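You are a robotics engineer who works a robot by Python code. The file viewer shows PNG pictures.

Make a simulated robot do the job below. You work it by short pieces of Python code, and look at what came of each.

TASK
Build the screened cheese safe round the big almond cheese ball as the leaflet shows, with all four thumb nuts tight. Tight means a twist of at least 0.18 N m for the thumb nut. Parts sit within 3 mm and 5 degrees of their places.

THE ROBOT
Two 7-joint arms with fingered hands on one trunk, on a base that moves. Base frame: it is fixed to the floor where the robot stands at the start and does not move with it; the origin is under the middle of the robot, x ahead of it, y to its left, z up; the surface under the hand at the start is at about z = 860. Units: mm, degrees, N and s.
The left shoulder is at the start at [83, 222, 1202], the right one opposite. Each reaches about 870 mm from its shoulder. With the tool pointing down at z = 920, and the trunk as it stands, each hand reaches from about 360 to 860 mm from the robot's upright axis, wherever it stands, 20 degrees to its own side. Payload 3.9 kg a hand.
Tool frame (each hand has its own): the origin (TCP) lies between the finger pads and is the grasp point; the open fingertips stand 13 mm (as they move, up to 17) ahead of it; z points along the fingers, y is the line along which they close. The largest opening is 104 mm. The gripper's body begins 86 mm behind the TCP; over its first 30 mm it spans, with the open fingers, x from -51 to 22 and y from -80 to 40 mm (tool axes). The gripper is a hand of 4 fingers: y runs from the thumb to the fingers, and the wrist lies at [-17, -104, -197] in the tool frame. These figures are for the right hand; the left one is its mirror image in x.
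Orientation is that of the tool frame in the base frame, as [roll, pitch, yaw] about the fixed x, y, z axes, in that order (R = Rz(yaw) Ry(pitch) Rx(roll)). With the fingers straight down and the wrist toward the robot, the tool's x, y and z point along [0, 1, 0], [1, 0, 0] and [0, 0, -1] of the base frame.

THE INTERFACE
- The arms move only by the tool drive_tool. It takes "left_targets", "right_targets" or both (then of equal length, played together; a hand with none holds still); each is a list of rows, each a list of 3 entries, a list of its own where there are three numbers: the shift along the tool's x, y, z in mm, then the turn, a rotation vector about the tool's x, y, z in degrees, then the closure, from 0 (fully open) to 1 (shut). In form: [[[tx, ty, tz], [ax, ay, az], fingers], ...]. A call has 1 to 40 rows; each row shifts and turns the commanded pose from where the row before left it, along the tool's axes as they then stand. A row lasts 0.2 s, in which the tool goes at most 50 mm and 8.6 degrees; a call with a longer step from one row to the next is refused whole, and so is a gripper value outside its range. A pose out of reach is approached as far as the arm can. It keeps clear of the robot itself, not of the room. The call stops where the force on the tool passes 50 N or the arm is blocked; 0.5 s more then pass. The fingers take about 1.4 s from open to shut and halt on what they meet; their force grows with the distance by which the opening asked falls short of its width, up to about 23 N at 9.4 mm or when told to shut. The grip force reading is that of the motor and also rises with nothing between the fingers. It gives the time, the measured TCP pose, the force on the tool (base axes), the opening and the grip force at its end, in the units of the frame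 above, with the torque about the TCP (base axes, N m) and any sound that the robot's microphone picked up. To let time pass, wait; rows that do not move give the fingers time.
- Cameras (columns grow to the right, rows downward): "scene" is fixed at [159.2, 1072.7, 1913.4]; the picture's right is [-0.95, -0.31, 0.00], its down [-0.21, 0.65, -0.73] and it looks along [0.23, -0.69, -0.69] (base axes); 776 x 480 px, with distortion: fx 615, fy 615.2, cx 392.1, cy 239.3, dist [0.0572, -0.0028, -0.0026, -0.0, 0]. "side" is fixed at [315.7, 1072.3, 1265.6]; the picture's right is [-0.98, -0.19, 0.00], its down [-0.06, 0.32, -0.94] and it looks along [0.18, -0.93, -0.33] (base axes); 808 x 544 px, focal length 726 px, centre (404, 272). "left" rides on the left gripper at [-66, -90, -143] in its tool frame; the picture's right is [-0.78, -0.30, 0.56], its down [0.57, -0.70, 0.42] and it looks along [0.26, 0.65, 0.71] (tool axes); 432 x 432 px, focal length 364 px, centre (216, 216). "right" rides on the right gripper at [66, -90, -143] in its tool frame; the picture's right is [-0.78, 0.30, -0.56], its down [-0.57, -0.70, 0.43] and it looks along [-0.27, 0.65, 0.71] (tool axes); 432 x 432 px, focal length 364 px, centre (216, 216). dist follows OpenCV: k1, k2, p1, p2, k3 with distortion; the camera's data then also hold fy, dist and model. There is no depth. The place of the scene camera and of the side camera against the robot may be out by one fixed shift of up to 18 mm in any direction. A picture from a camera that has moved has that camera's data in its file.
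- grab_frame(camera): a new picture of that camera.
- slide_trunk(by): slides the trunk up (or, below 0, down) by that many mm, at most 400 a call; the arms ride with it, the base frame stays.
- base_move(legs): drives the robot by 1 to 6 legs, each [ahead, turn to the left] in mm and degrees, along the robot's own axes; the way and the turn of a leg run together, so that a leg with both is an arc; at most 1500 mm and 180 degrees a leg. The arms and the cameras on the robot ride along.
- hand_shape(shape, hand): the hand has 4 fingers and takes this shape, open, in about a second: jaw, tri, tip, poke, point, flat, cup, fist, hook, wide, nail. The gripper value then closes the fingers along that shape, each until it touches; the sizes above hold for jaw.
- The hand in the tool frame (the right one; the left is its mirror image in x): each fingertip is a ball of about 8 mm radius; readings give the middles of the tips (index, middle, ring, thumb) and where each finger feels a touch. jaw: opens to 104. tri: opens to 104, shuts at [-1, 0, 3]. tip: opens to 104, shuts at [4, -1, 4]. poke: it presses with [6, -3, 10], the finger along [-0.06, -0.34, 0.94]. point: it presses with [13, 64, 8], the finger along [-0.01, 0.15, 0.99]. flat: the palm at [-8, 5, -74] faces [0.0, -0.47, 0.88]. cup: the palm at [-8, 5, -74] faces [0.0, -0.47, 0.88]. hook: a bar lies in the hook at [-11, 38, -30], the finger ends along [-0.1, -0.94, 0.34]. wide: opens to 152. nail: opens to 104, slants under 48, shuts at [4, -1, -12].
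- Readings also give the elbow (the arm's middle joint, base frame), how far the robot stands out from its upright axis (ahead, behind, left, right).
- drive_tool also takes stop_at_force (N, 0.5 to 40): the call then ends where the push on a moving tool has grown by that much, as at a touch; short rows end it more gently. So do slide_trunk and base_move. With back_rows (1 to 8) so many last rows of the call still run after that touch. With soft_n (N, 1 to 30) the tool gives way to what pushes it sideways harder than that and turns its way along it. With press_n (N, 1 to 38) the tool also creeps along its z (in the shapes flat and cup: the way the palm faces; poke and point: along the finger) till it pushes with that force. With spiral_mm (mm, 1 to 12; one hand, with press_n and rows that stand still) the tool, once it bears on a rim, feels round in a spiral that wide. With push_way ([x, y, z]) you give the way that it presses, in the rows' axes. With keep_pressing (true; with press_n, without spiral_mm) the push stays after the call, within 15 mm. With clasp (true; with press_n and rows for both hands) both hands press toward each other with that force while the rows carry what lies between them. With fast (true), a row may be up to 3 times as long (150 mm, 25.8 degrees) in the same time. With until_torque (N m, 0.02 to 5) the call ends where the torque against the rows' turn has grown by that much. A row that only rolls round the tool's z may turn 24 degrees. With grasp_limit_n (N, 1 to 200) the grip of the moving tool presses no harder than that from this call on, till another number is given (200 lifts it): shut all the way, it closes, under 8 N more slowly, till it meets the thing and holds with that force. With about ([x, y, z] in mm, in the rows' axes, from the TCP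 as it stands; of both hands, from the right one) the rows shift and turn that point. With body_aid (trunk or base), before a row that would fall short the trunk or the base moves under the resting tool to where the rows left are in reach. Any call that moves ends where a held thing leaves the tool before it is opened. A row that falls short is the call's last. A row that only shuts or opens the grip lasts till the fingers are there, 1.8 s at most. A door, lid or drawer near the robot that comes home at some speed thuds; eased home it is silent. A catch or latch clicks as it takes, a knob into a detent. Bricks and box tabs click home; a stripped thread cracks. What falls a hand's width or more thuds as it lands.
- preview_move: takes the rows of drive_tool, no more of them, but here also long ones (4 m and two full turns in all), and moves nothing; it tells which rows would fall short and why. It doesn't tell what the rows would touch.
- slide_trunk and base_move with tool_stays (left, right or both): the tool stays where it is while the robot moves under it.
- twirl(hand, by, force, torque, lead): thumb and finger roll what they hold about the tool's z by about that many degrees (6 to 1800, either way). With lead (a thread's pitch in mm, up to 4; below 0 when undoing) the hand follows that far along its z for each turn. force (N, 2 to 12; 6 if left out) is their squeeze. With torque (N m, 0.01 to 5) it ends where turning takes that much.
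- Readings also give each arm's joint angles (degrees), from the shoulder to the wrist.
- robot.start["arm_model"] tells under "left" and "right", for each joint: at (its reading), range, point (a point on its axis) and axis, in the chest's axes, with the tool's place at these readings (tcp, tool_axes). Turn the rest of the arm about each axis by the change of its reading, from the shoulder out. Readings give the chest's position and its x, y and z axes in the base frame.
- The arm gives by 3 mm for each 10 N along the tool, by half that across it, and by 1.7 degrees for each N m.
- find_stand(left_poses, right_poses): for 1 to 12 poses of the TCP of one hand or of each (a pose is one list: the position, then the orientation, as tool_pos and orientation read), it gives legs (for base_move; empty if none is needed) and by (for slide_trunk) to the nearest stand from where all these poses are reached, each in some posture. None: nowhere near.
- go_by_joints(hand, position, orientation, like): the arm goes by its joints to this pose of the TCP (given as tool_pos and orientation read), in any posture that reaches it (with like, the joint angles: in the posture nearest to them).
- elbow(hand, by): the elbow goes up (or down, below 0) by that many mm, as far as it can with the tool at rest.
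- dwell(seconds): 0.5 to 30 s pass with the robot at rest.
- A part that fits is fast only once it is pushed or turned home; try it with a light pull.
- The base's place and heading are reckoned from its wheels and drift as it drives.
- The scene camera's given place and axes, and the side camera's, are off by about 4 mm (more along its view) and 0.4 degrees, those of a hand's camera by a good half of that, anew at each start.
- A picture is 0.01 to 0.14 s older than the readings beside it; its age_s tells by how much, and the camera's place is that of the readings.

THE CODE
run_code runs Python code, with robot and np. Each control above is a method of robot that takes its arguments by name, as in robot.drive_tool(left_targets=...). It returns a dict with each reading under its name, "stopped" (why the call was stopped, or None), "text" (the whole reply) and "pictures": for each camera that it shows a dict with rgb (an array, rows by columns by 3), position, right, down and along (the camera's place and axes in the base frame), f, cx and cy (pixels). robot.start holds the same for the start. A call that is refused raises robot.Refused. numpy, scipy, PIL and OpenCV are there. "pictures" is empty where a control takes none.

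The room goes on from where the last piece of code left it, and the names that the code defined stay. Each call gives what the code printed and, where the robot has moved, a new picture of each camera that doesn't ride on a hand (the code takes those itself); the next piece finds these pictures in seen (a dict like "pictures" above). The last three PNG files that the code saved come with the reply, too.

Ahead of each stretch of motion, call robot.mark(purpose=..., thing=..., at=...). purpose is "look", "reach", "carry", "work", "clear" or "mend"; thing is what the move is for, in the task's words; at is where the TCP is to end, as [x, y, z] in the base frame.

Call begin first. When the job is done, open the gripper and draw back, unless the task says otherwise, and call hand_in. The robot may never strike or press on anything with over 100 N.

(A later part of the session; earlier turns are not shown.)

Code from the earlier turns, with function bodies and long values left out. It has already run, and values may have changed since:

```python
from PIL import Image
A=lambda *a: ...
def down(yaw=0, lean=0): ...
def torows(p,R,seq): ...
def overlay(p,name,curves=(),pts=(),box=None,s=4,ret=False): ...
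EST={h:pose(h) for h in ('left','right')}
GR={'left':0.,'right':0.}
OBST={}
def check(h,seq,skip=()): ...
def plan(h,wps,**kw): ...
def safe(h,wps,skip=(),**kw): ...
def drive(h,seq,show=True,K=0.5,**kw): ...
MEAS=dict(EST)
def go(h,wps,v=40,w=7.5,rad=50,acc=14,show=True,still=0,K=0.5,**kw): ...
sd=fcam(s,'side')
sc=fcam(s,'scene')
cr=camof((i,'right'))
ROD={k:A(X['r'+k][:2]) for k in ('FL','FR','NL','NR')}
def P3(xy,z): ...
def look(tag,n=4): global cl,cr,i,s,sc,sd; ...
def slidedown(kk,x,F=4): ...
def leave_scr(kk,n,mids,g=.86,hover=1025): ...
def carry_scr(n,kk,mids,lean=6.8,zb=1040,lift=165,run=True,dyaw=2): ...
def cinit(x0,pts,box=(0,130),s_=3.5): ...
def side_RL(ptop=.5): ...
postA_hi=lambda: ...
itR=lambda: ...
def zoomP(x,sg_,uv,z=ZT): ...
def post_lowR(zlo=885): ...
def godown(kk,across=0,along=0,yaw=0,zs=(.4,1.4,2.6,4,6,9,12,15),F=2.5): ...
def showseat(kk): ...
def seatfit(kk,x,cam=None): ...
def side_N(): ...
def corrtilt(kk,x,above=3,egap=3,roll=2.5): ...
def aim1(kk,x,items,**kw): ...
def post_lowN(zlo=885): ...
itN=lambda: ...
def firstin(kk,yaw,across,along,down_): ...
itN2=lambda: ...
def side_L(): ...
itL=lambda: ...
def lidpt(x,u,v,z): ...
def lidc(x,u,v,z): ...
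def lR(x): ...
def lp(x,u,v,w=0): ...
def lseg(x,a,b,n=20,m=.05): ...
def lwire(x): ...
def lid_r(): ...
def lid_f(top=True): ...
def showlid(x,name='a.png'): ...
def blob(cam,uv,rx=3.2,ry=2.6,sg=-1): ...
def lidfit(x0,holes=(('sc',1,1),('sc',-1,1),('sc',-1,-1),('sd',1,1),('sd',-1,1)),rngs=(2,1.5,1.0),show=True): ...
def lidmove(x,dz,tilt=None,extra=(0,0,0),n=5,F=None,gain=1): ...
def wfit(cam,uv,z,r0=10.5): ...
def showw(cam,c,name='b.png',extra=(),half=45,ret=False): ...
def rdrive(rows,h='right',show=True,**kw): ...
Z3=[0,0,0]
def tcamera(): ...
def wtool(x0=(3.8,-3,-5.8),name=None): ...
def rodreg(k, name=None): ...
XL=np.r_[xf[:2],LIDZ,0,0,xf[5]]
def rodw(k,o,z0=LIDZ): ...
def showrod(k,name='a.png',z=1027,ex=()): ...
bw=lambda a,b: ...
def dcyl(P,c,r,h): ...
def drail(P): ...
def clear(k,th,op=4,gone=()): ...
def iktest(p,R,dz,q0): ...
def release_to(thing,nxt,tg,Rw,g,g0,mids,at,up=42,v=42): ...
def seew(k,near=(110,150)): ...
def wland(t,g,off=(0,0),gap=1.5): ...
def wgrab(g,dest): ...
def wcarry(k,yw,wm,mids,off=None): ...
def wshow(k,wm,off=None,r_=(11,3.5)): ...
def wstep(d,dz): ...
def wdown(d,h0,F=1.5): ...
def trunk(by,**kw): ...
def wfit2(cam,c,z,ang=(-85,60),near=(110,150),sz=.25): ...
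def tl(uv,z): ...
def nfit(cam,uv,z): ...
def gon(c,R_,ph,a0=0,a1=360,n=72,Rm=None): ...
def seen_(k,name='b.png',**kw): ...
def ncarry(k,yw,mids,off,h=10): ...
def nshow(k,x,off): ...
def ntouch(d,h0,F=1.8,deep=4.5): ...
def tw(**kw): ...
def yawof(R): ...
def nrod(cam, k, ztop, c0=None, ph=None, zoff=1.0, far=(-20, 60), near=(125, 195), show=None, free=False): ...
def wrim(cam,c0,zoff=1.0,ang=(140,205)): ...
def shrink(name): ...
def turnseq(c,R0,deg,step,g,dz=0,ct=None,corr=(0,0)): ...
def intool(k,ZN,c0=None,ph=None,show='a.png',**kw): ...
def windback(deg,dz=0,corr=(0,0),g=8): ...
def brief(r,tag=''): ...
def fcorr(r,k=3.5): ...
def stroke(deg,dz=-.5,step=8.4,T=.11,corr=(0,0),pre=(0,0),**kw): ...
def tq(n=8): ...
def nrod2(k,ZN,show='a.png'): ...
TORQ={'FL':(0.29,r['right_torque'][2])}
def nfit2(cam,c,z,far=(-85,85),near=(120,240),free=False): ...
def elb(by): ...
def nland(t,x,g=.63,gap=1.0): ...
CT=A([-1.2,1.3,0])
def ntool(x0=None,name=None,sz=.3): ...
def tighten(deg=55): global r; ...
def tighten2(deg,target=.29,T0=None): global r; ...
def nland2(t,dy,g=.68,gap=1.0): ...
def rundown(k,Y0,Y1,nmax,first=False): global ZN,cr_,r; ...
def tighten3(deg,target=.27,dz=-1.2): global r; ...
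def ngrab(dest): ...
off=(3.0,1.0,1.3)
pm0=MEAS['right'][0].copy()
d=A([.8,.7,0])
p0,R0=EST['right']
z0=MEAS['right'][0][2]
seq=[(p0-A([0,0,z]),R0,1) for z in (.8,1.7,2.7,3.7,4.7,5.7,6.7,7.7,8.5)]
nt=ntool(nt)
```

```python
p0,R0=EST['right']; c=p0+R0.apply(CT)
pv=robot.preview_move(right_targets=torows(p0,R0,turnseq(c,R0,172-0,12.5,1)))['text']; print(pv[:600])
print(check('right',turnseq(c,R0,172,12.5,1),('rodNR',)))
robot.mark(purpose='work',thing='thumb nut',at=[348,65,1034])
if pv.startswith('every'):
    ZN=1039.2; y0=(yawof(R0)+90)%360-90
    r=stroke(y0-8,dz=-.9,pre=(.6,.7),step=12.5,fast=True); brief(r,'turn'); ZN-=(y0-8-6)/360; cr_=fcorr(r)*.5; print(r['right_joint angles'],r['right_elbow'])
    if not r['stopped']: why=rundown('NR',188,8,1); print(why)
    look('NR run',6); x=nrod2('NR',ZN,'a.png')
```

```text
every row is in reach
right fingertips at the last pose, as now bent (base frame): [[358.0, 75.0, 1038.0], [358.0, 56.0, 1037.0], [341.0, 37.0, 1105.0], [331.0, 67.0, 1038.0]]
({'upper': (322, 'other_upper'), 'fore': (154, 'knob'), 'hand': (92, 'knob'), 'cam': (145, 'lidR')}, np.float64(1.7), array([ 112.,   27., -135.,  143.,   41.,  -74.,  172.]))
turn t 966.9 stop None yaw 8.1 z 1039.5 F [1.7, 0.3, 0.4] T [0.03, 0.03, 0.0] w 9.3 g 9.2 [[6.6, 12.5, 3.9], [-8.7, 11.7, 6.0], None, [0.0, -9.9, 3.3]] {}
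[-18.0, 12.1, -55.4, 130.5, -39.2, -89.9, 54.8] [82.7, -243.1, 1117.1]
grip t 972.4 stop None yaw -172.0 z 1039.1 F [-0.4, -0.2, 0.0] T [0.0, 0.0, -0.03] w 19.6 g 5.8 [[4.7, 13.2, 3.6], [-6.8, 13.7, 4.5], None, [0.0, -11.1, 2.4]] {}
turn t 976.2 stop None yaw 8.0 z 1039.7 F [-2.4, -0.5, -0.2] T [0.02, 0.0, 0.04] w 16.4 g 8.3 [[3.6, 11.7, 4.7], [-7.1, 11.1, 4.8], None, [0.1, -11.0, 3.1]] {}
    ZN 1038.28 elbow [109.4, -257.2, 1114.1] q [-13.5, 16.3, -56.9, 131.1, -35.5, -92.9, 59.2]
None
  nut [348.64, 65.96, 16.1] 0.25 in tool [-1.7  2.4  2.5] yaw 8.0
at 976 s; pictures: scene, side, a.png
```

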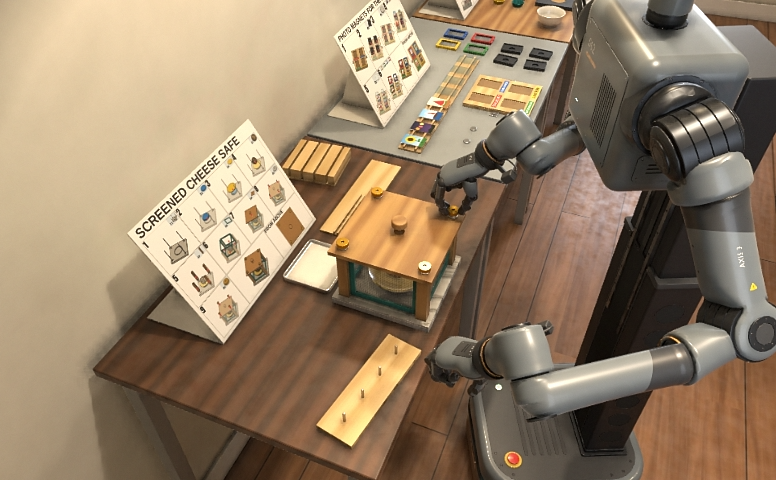

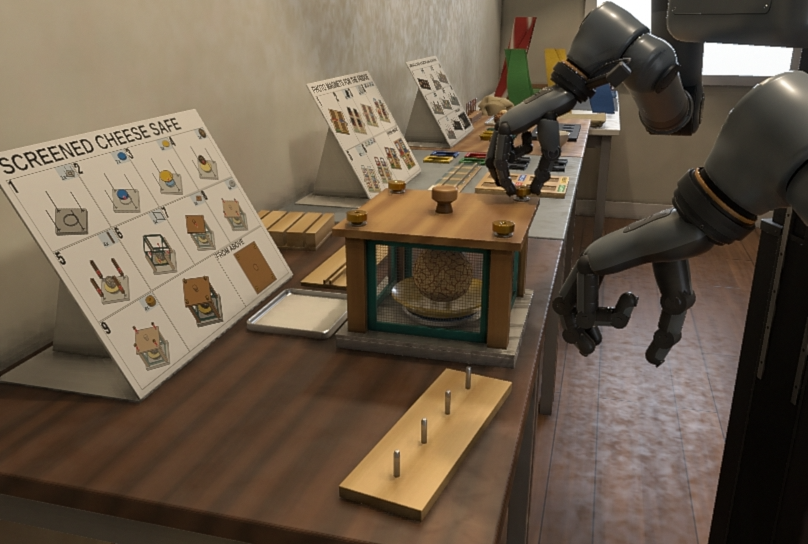

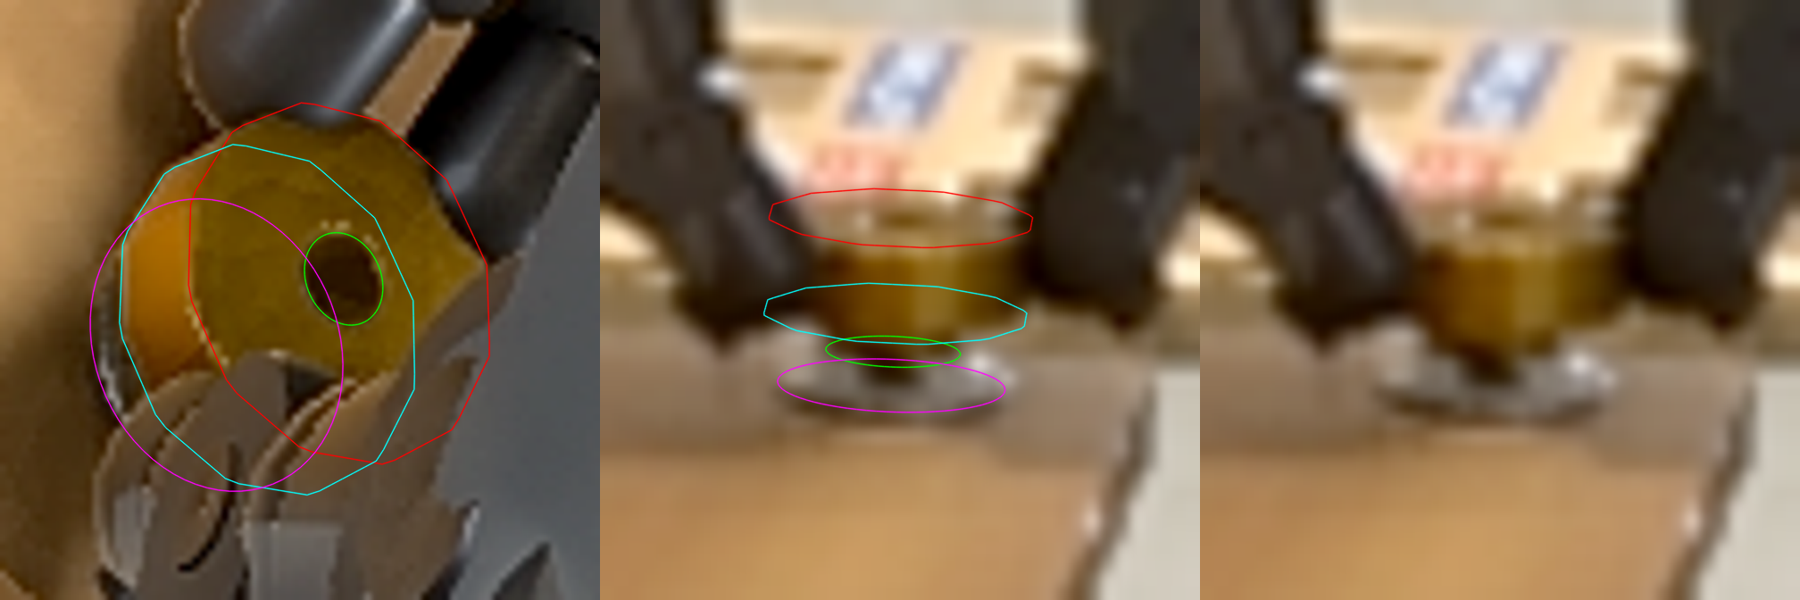

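```python
why=rundown('NR',188,8,4); print(why); look('NR run',6); x=nrod2('NR',ZN,'a.png')
```

```text
grip t 981.9 stop None yaw -171.9 z 1037.5 F [0.3, 0.4, 0.6] T [0.0, 0.0, 0.02] w 21.5 g 5.6 [[4.7, 13.0, 3.8], [-6.9, 14.0, 3.1], None, [-0.7, -11.1, 2.4]] {}
turn t 985.7 stop None yaw 7.7 z 1037.8 F [0.4, 0.8, 0.4] T [0.03, 0.02, 0.02] w 18.6 g 5.7 [[4.9, 12.8, 4.6], [-6.9, 11.9, 3.2], None, [0.4, -11.4, 3.2]] {}
    ZN 1037.79 elbow [117.7, -258.1, 1115.3] q [-12.3, 18.0, -57.6, 131.2, -34.6, -93.3, 61.6]
grip t 991.2 stop None yaw -172.0 z 1036.9 F [-1.7, -0.2, -0.1] T [0.0, 0.0, 0.02] w 19.9 g 5.6 [[4.7, 13.2, 3.8], [-7.2, 10.2, 3.8], None, [0.7, -10.6, 2.8]] {}
turn t 995.1 stop None yaw 7.7 z 1037.0 F [0.7, -3.2, 0.0] T [0.01, -0.02, 0.03] w 16.9 g 7.6 [[7.5, 12.6, 3.6], [-8.0, 10.5, 2.6], None, [0.9, -12.9, 2.8]] {}
    ZN 1037.31 elbow [128.4, -267.0, 1115.6] q [-11.3, 19.2, -58.0, 131.4, -33.8, -93.9, 62.6]
grip t 1000.8 stop None yaw -172.2 z 1034.7 F [0.0, 0.7, 0.1] T [0.02, 0.02, 0.03] w 20.9 g 7.8 [[5.4, 12.2, 3.1], [-7.7, 11.7, 3.5], None, [0.4, -11.3, 1.8]] {}
turn t 1004.6 stop None yaw 8.0 z 1035.5 F [-0.2, -2.7, 0.5] T [-0.01, -0.03, -0.01] w 21.0 g 7.7 [[6.4, 11.9, 2.8], [-8.2, 11.3, 4.1], None, [0.6, -11.2, 1.3]] {}
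    ZN 1036.83 elbow [128.7, -269.4, 1116.7] q [-10.8, 20.2, -58.6, 131.2, -33.4, -93.4, 63.8]
grip t 1010.5 stop None yaw -172.2 z 1035.5 F [-1.8, 1.4, 0.2] T [-0.05, 0.01, 0.0] w 18.3 g 7.3 [[6.7, 11.8, 4.1], [-7.4, 10.0, 3.8], None, [1.9, -12.4, 2.1]] {}
turn t 1014.3 stop None yaw 7.7 z 1035.9 F [-0.1, -3.8, -1.3] T [-0.03, 0.02, 0.05] w 16.9 g 8.0 [[7.2, 11.3, 3.8], [-7.5, 9.0, 3.6], None, [1.4, -13.0, 2.9]] {}
    ZN 1036.34 elbow [142.6, -271.6, 1116.9] q [-9.0, 21.7, -59.1, 131.6, -31.7, -94.7, 65.6]
None
  nut [349.02, 67.25, 1.76] 0.3 in tool [-0.2  1.4  0.5] yaw 7.7
at 1014 s; pictures: scene, side, a.png
```

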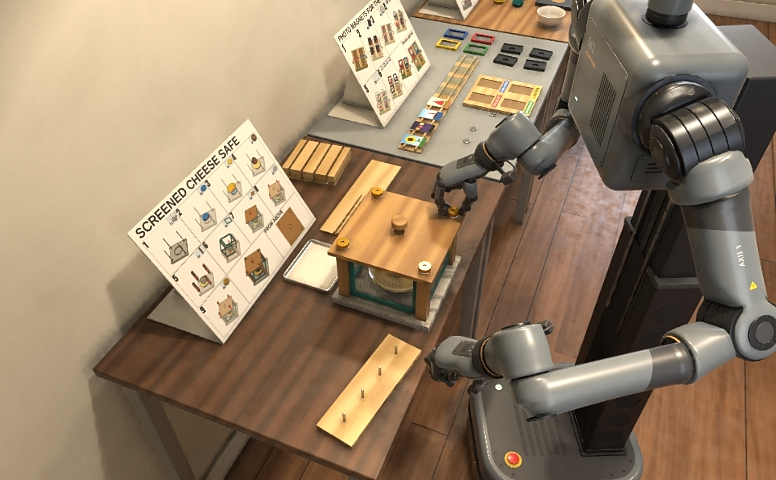

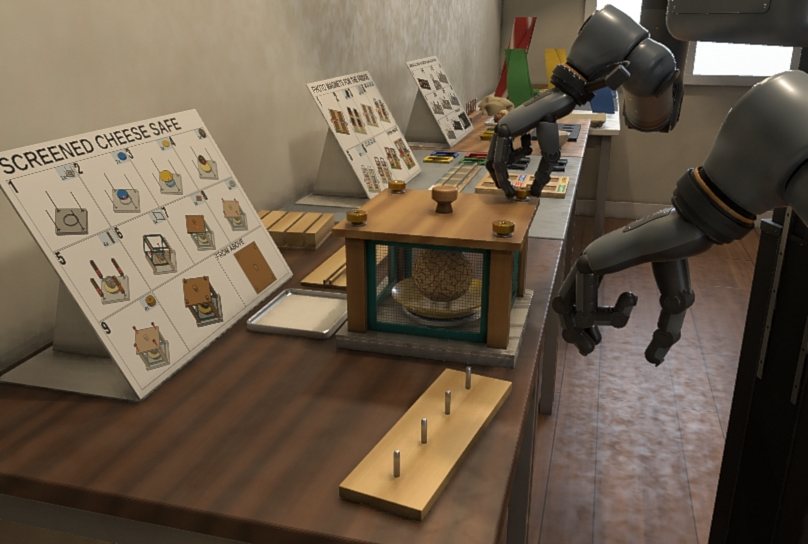

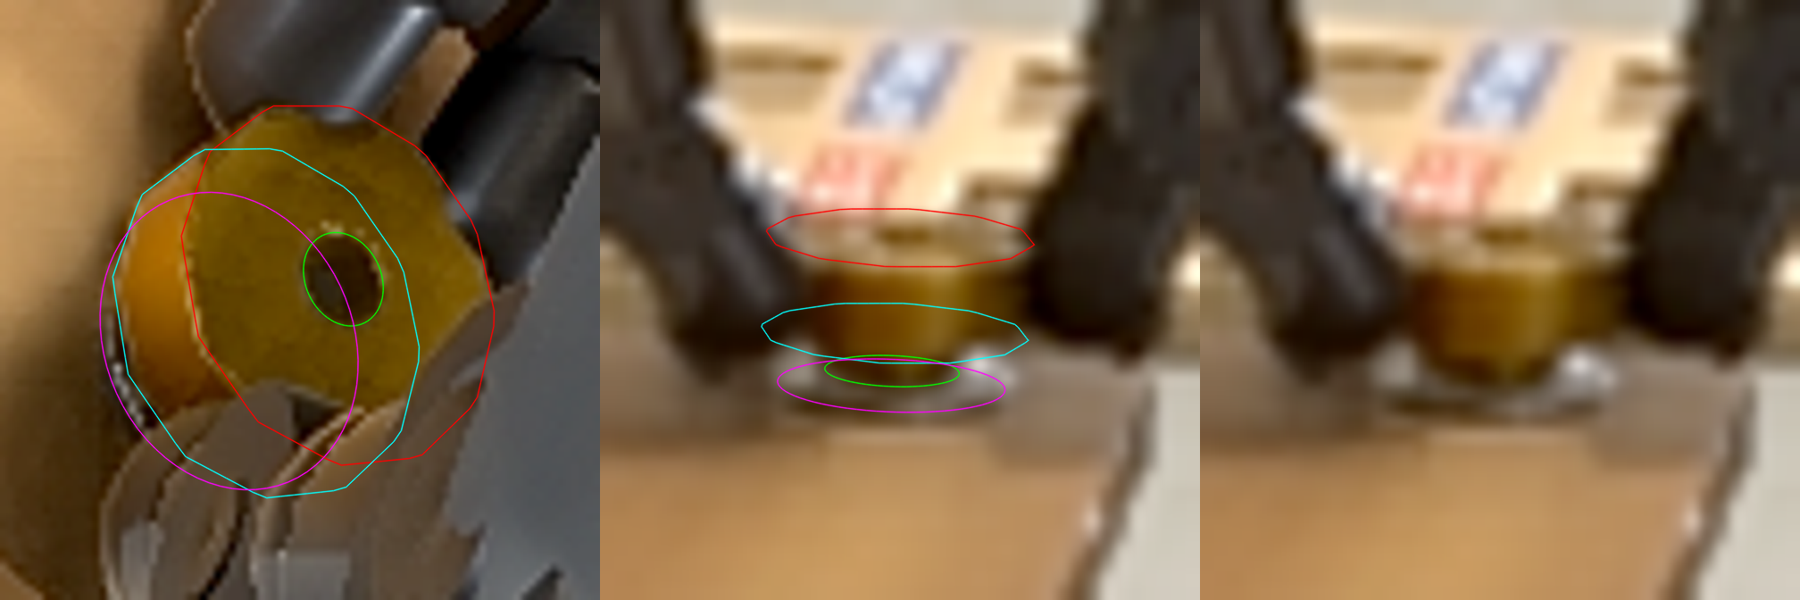

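```python
why=rundown('NR',188,8,5); print(why); look('NR run',6); x=nrod2('NR',max(ZN,1034.9),'a.png')
```

```text
grip t 1019.8 stop None yaw -172.0 z 1034.6 F [-1.2, 0.0, -0.3] T [0.0, 0.01, 0.02] w 17.8 g 5.2 [[6.7, 10.8, 4.0], [-8.5, 10.1, 3.8], None, [1.5, -10.9, 3.6]] {}
turn t 1023.6 stop None yaw 8.1 z 1033.7 F [0.3, -3.3, 1.1] T [0.0, 0.01, 0.02] w 16.8 g 7.9 [[6.0, 10.3, 3.8], [-9.1, 10.0, 2.5], None, [0.9, -12.7, 3.7]] {}
    ZN 1035.86 elbow [151.0, -277.2, 1118.8] q [-8.0, 22.8, -59.7, 131.8, -30.8, -94.9, 66.6]
grip t 1029.1 stop None yaw -172.0 z 1035.8 F [0.1, 0.1, 0.1] T [0.03, -0.01, 0.01] w 20.5 g 8.3 [[7.7, 13.0, 4.1], [-7.2, 12.6, 3.9], None, [0.1, -10.9, 3.3]] {}
turn t 1034.4 stop None yaw 8.0 z 1036.1 F [-0.1, -0.2, 0.3] T [-0.05, -0.03, 0.01] w 18.1 g 5.9 [[4.7, 10.9, 3.5], [-10.3, 11.9, 3.4], None, [-1.3, -11.2, 2.5]] {}
    ZN 1035.38 elbow [155.7, -274.8, 1118.2] q [-6.4, 23.5, -60.9, 131.9, -30.3, -96.4, 67.8]
grip t 1040.4 stop None yaw -172.2 z 1034.5 F [0.5, 0.0, 1.2] T [0.0, 0.01, -0.02] w 19.1 g 7.7 [[5.1, 10.8, 3.5], [-7.6, 11.4, 4.7], None, [-1.3, -12.2, 3.1]] {}
turn t 1045.0 stop stopped in row 19 (right hand): the torque grew by the amount asked; the commanded pose is now the measured one yaw 46.7 z 1034.8 F [-0.2, -0.6, 1.3] T [-0.04, 0.01, 0.13] w 19.0 g 8.2 [[3.8, 12.8, 4.0], [-8.2, 13.7, 3.1], None, [0.9, -11.1, 2.8]] {}
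    ZN 1035.0 elbow [215.9, -357.9, 1170.6] q [-2.0, 44.7, -56.8, 141.6, -4.0, -73.0, 44.3]
stopped in row 19 (right hand): the torque grew by the amount asked; the commanded pose is now the measured one
  nut [346.68, 67.17, 35.89] 0.37 in tool [-1.6  2.4  0.8] yaw 46.7
at 1045 s; pictures: scene, side, a.png
```

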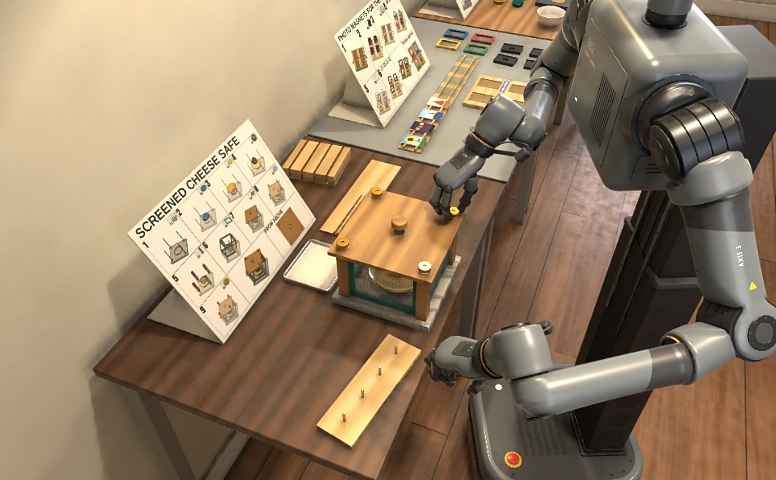

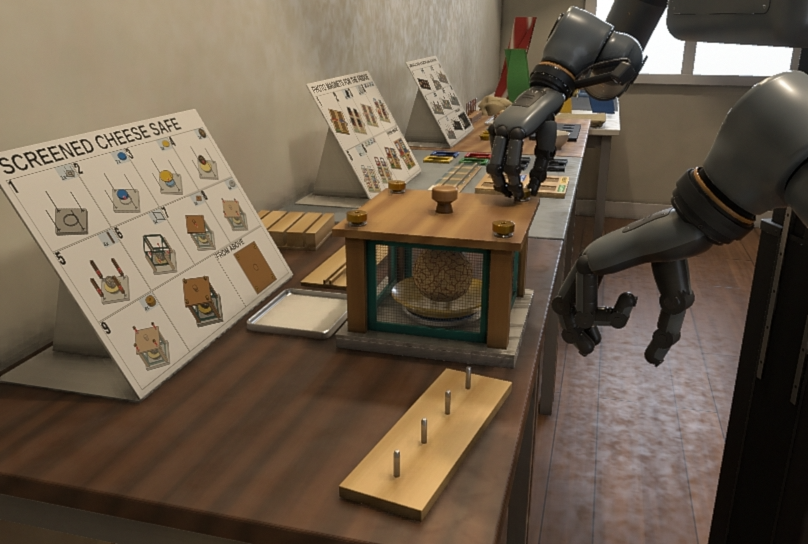

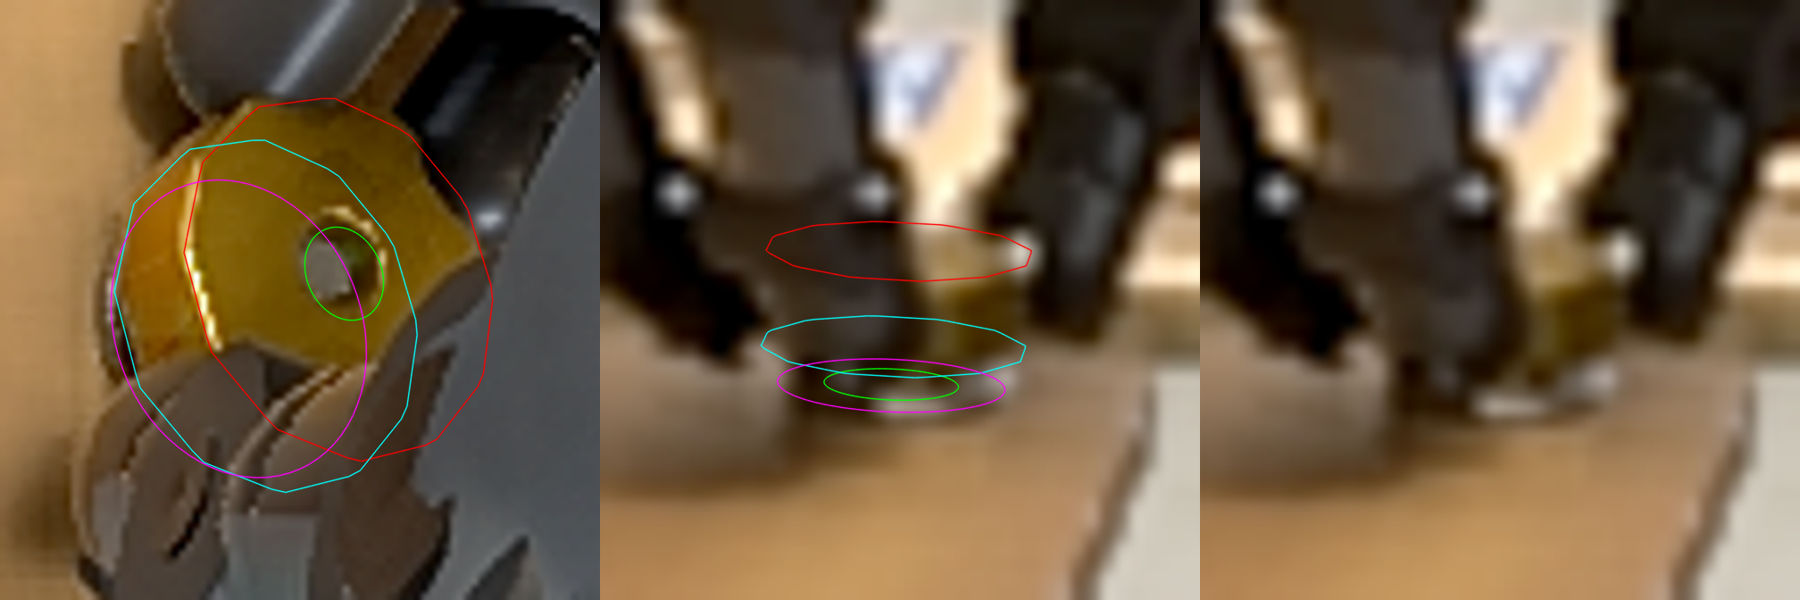

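```python
p0,R0=EST['right']; c=p0+R0.apply(CT); y0=(yawof(R0)+90)%360-90; print(c,y0)
seq=[(p0,R0,.62)]+turnseq(c,R0,-(108-y0),15,.57,dz=1033.5-p0[2],corr=A([347.6,66.4])-c[:2]); seq+=[seq[-1][:2]+(.63,)]
r=drive('right',seq,K=0,fast=True,show=False); brief(r,'around')
look('NR regrip',6); x=nrod2('NR',1034.9,'a.png'); print(MEAS['right'][0],r['right_joint angles'])
```

```text
[ 345.6   66.6 1034.8] 46.743541703112385
around t 1048.5 stop None yaw 108.0 z 1033.7 F [0.6, -1.1, -0.3] T [-0.01, -0.01, -0.01] w 38.5 g 0.0 None {}
  nut [347.64, 66.15, -345.53] 0.26 in tool [ 0.6  0.7 -0.2] yaw 108.0
[ 348.4   65.6 1033.7] [25.0, 65.4, -57.1, 138.6, 63.8, -50.9, -18.3]
at 1048 s; pictures: scene, side, a.png
```

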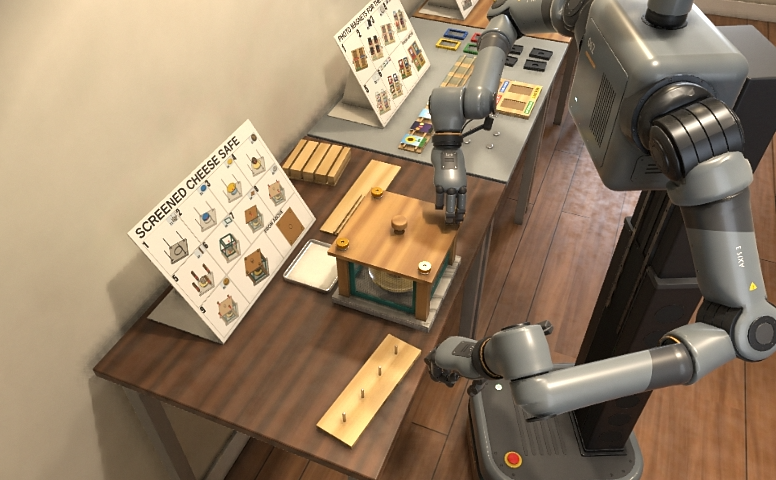

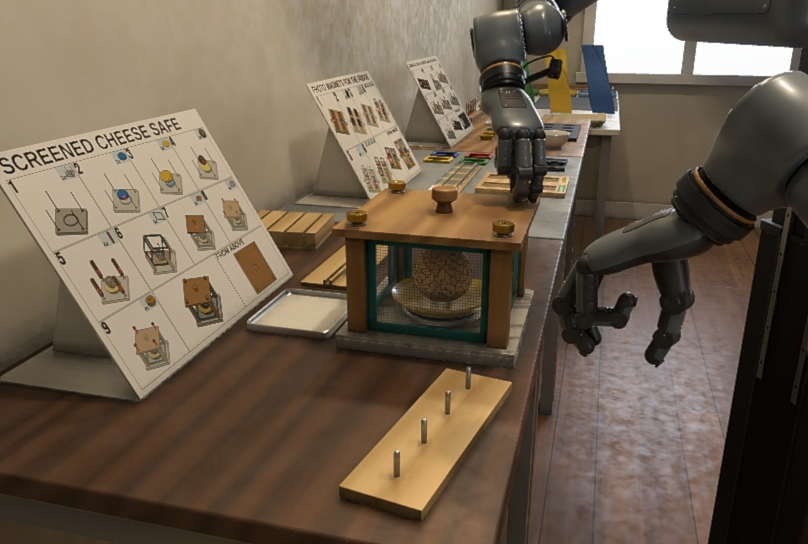

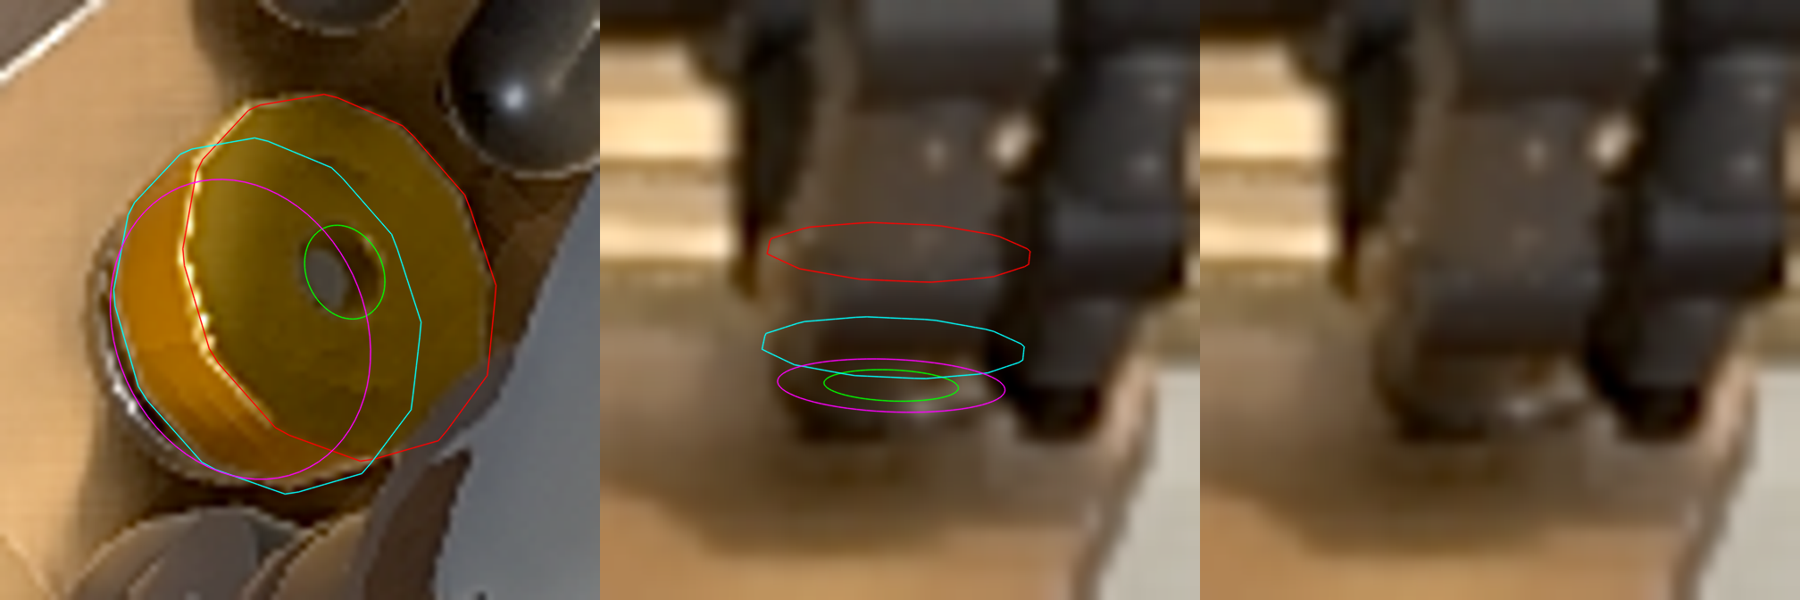

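```python
r=rdrive([[[.6,-.2,.3],Z3,.66],[Z3,Z3,.7],[Z3,Z3,1],[Z3,Z3,1],[Z3,Z3,1]],grasp_limit_n=23,show=False); brief(r,'firm')
if 13<r['right_gripper_width']<25:
    r2=tighten2(56,target=.28,T0=0); look('NR tight',6); x=nrod2('NR',1034.9,'a.png')
```

```text
firm t 1050.2 stop None yaw 107.8 z 1033.5 F [0.3, -4.4, -0.2] T [0.01, 0.0, -0.05] w 21.7 g 22.5 [[4.8, 13.7, 2.4], [-6.6, 11.6, 2.1], None, [-1.4, -10.3, 1.7]] {}
tighten t 1056.8 stop None yaw 52.3 z 1033.4 F [3.4, -8.5, 1.5] T [-0.02, 0.02, 0.25] w 17.9 g 22.7 [[6.0, 13.7, 3.8], [-6.3, 9.2, 0.5], None, [1.5, -10.6, 1.9]] {}
rest [0.03, -0.01, 0.27] [3.9, -10.8, 2.3] [[5.4, 14.3, 3.5], [-6.3, 8.9, 2.2], None, [1.5, -10.0, 2.3]] []
  nut [348.64, 65.73, 39.24] 0.28 in tool [ 2.8  1.7 -0.5] yaw 52.3
at 1057 s; pictures: scene, side, a.png
```

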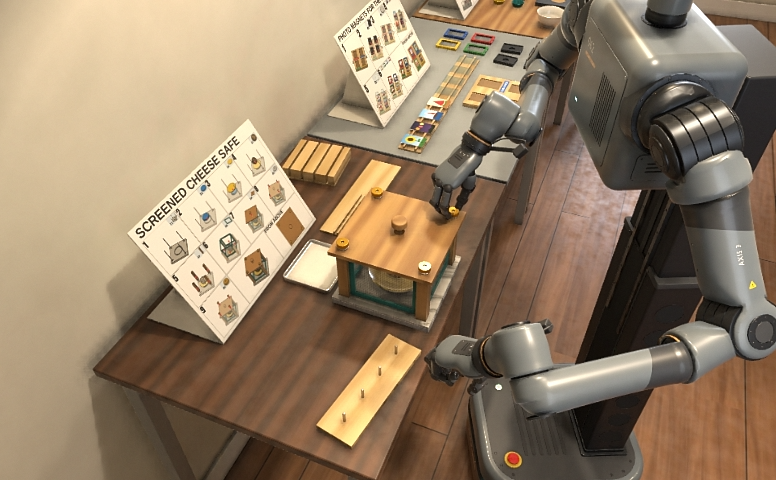

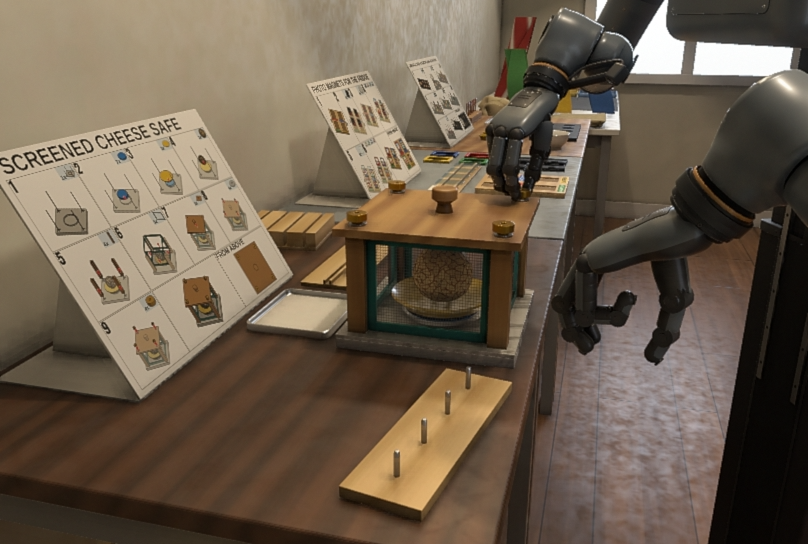

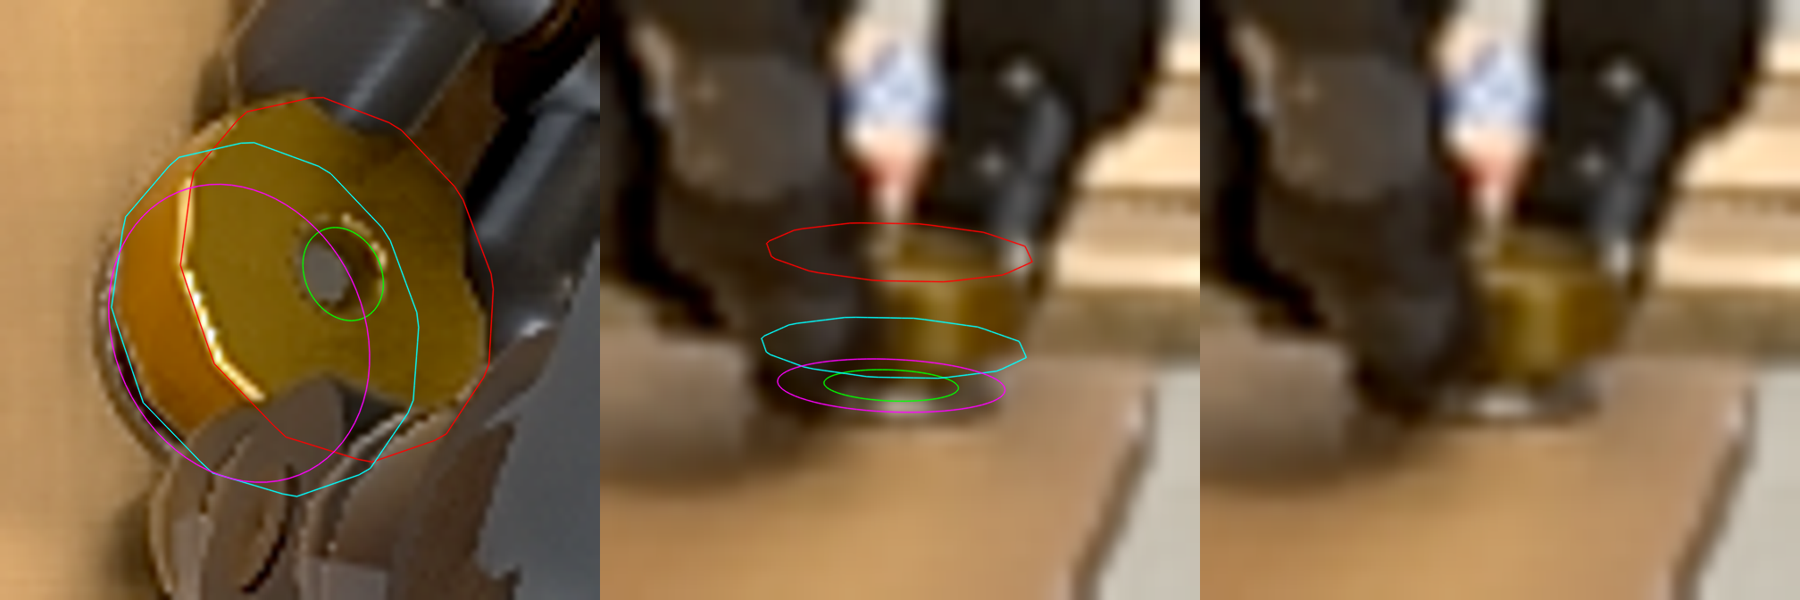

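```python
TORQ['NR']=(.25,.27); OBST['rodNR']=(P3(ROD['NR'],1020),P3(ROD['NR'],1028),13)
p0,R0=EST['right']; print(p0,MEAS['right'][0])
tg=A([350,-110,1130.]); robot.mark(purpose='clear',thing='thumb nut',at=tg.tolist())
pr=p0+A([0,0,.6]); wps=[(pr+A([0,0,50]),R0,.55),(A([349,10,1122.]),down(55),.25),(tg,down(58),0)]; kw=dict(v=40,acc=11,rad=32)
gs=GR['right']; GR['right']=.6; ok=safe('right',wps,**kw); GR['right']=gs
if ok:
    drive('right',[(pr,R0,.6)],K=0,show=False); r=go('right',wps,still=1,K=0,**kw)
    look('final',8)
    overlay(sd,'a.png',lwire(XL),box=(320,160,560,380),s=5)
    Image.fromarray(cr['rgb']).resize((1080,1080),Image.LANCZOS).save('b.png')
    overlay(sc,'c.png',lwire(XL),box=(310,170,490,345),s=6)
```

```text
[ 347.2   66.5 1033.5] [ 349.8   62.7 1033.4]
check ({'upper': (225, 'lidR'), 'fore': (176, 'rodNR'), 'hand': (82, 'rodNR'), 'cam': (152, 'rodNR')}, np.float64(82.5), array([  -9.,  -23.,    7.,  144.,    7., -115.,  -51.])) right hand would fall short: row 3, 4, 5, 6, 7, 8, 9, 10 (row 3: the arm would meet the robot's body; short by 23.0 mm and 0.0 degrees; the last pose is in reach with the trunk moved by 50.0 mm; with body_aid the robot looks for a place from which the rows are in reach)
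at 1057 s; pictures: scene, side
```

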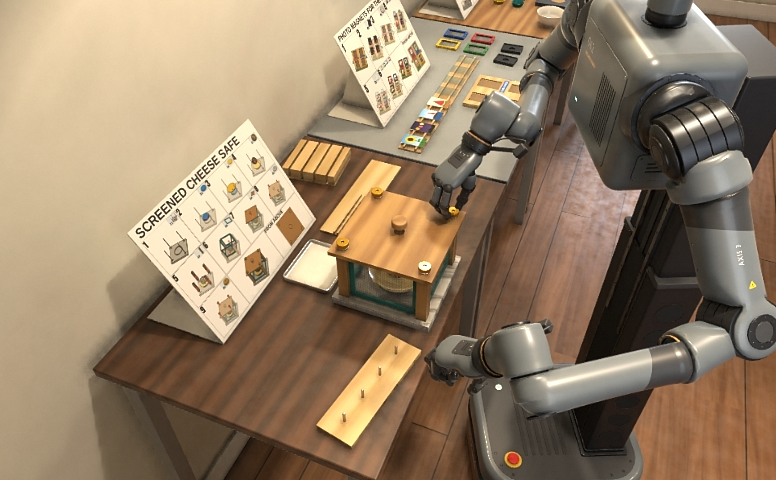

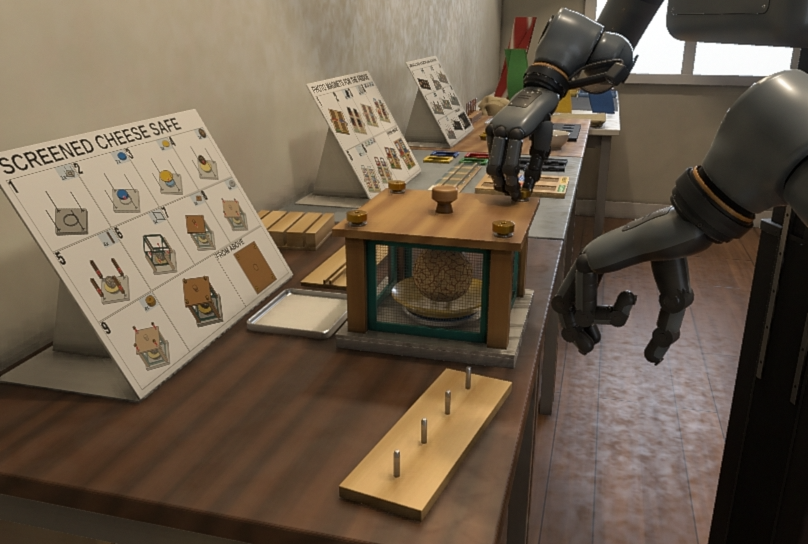

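```python
p0,R0=EST['right']; pr=p0+A([0,0,.6]); gs=GR['right']; GR['right']=.6; kw=dict(v=40,acc=11,rad=25); cand={}
for nm,up,y1,mid,y2,tg,y3 in [('a',35,60,(400,10,1085),75,(490,-130,1090),80),('b',32,62,(410,20,1080),80,(500,-140,1080),85),('c',40,65,(420,0,1090),85,(520,-150,1090),90)]:
    wps=[(pr+A([0,0,up]),down(y1),.55),(A(mid,float),down(y2),.35),(A(tg,float),down(y3),0)] if False else [(pr+A([0,0,up]),down(y1),.55),(np.array(mid,float),down(y2),.35),(np.array(tg,float),down(y3),0)]
    print(nm,safe('right',wps,**kw)); cand[nm]=wps
GR['right']=gs
```

```text
check ({'upper': (279, 'lidR'), 'fore': (175, 'rodNR'), 'hand': (81, 'rodNR'), 'cam': (150, 'rodNR')}, np.float64(0.2), array([  -3.,   12.,   18.,  131.,   53., -110.,  -48.])) right hand would fall short: row 3, 4, 5, 6, 7, 8, 9, 10, 11, 12 (row 3: the arm would meet the robot's body; short by 6.0 mm and 2.0 degrees; another posture of the arm reaches the last pose; with body_aid the robot looks for a place from which the rows are in reach)
a False
check ({'upper': (326, 'lidR'), 'fore': (173, 'rodNR'), 'hand': (79, 'rodNR'), 'cam': (149, 'rodNR')}, np.float64(0.2), array([ -7.,  30.,  14., 127.,  67., -98., -47.])) every row is in reach
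b True
check ({'upper': (282, 'lidN'), 'fore': (174, 'rodNR'), 'hand': (79, 'rodNR'), 'cam': (149, 'rodNR')}, np.float64(0.2), array([   2.,   21.,   20.,  121.,   62., -112.,  -55.])) right hand would fall short: row 4, 5, 6, 7, 8, 9, 10, 11, 12, 13 (row 4: the arm would meet the robot's body; short by 23.0 mm and 7.0 degrees; another posture of the arm reaches the last pose; with body_aid the robot looks for a place from which the rows are in reach)
c False
at 1057 s; pictures: scene, side
```

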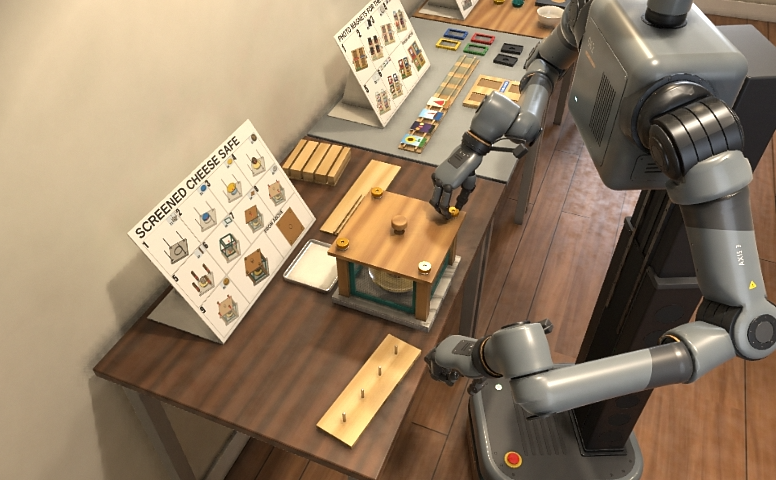

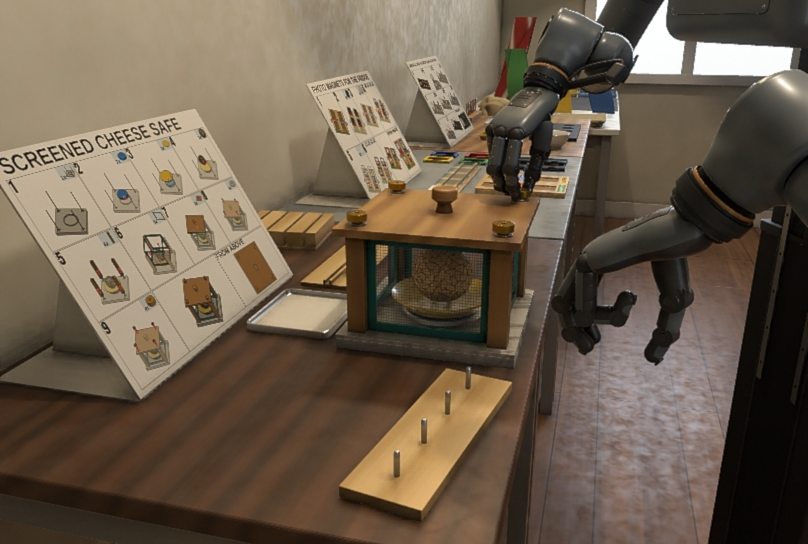

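```python
p0,R0=EST['right']; pr=p0+A([0,0,.6]); gs=GR['right']; GR['right']=.6; kw=dict(v=40,acc=11,rad=22)
tg=np.array([505,-140,1080.]); wps=[(pr+A([0,0,32]),down(74),.55),(np.array([410,35,1076.]),down(95),.4),(tg,down(100),0)]
ok=safe('right',wps,**kw); sq=plan('right',wps,**kw); GR['right']=gs
print([(q[0].round(0).tolist(),round(yawof(q[1])),round(q[2],2)) for q in sq])
if ok:
    robot.mark(purpose='clear',thing='thumb nut',at=tg.tolist())
    drive('right',[(pr,R0,.6)],K=0,show=False); r=go('right',wps,still=1,K=0,**kw)
    look('final',8)
    overlay(sd,'a.png',lwire(XL),box=(320,160,560,380),s=5)
    Image.fromarray(cr['rgb']).resize((1080,1080),Image.LANCZOS).save('b.png')
    overlay(sc,'c.png',lwire(XL),box=(310,170,490,345),s=6)
```

```text
check ({'upper': (329, 'other_upper'), 'fore': (172, 'rodNR'), 'hand': (77, 'rodNR'), 'cam': (147, 'rodNR')}, np.float64(0.1), array([ -3.,  39.,  10., 121.,  79., -99., -57.])) every row is in reach
[([347.0, 66.0, 1036.0], 53, 0.6), ([347.0, 66.0, 1040.0], 57, 0.59), ([347.0, 66.0, 1048.0], 62, 0.58), ([347.0, 66.0, 1059.0], 69, 0.56), ([354.0, 63.0, 1067.0], 76, 0.53), ([375.0, 52.0, 1071.0], 83, 0.48), ([397.0, 42.0, 1074.0], 90, 0.43), ([417.0, 22.0, 1076.0], 95, 0.37), ([435.0, -11.0, 1077.0], 96, 0.29), ([453.0, -44.0, 1078.0], 97, 0.22), ([471.0, -78.0, 1079.0], 98, 0.14), ([486.0, -105.0, 1079.0], 99, 0.08), ([496.0, -124.0, 1080.0], 100, 0.04), ([503.0, -136.0, 1080.0], 100, 0.01), ([505.0, -140.0, 1080.0], 100, 0.0)]
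t 1062.5 stopped: None
  right [505.3, -141.1, 1079.8] [179.7, 0.1, -169.8] F [-0.4, 0.2, 0.3] T [0.0, 0.0, 0.0] w 92.8 g 0.0 el [222.1, -354.4, 1169.8] q [-3.2, 39.0, 11.4, 120.3, 79.5, -99.2, -57.2]
    right joints allow a turn about the tool's z of : [170.0, -150.0]
  fused [ 504.46 -140.91 1079.89] meas-target [-0.54 -0.91 -0.11] [0.22 0.   0.13] rows 16
at 1065 s; pictures: scene, side, a.png, b.png, c.png
```

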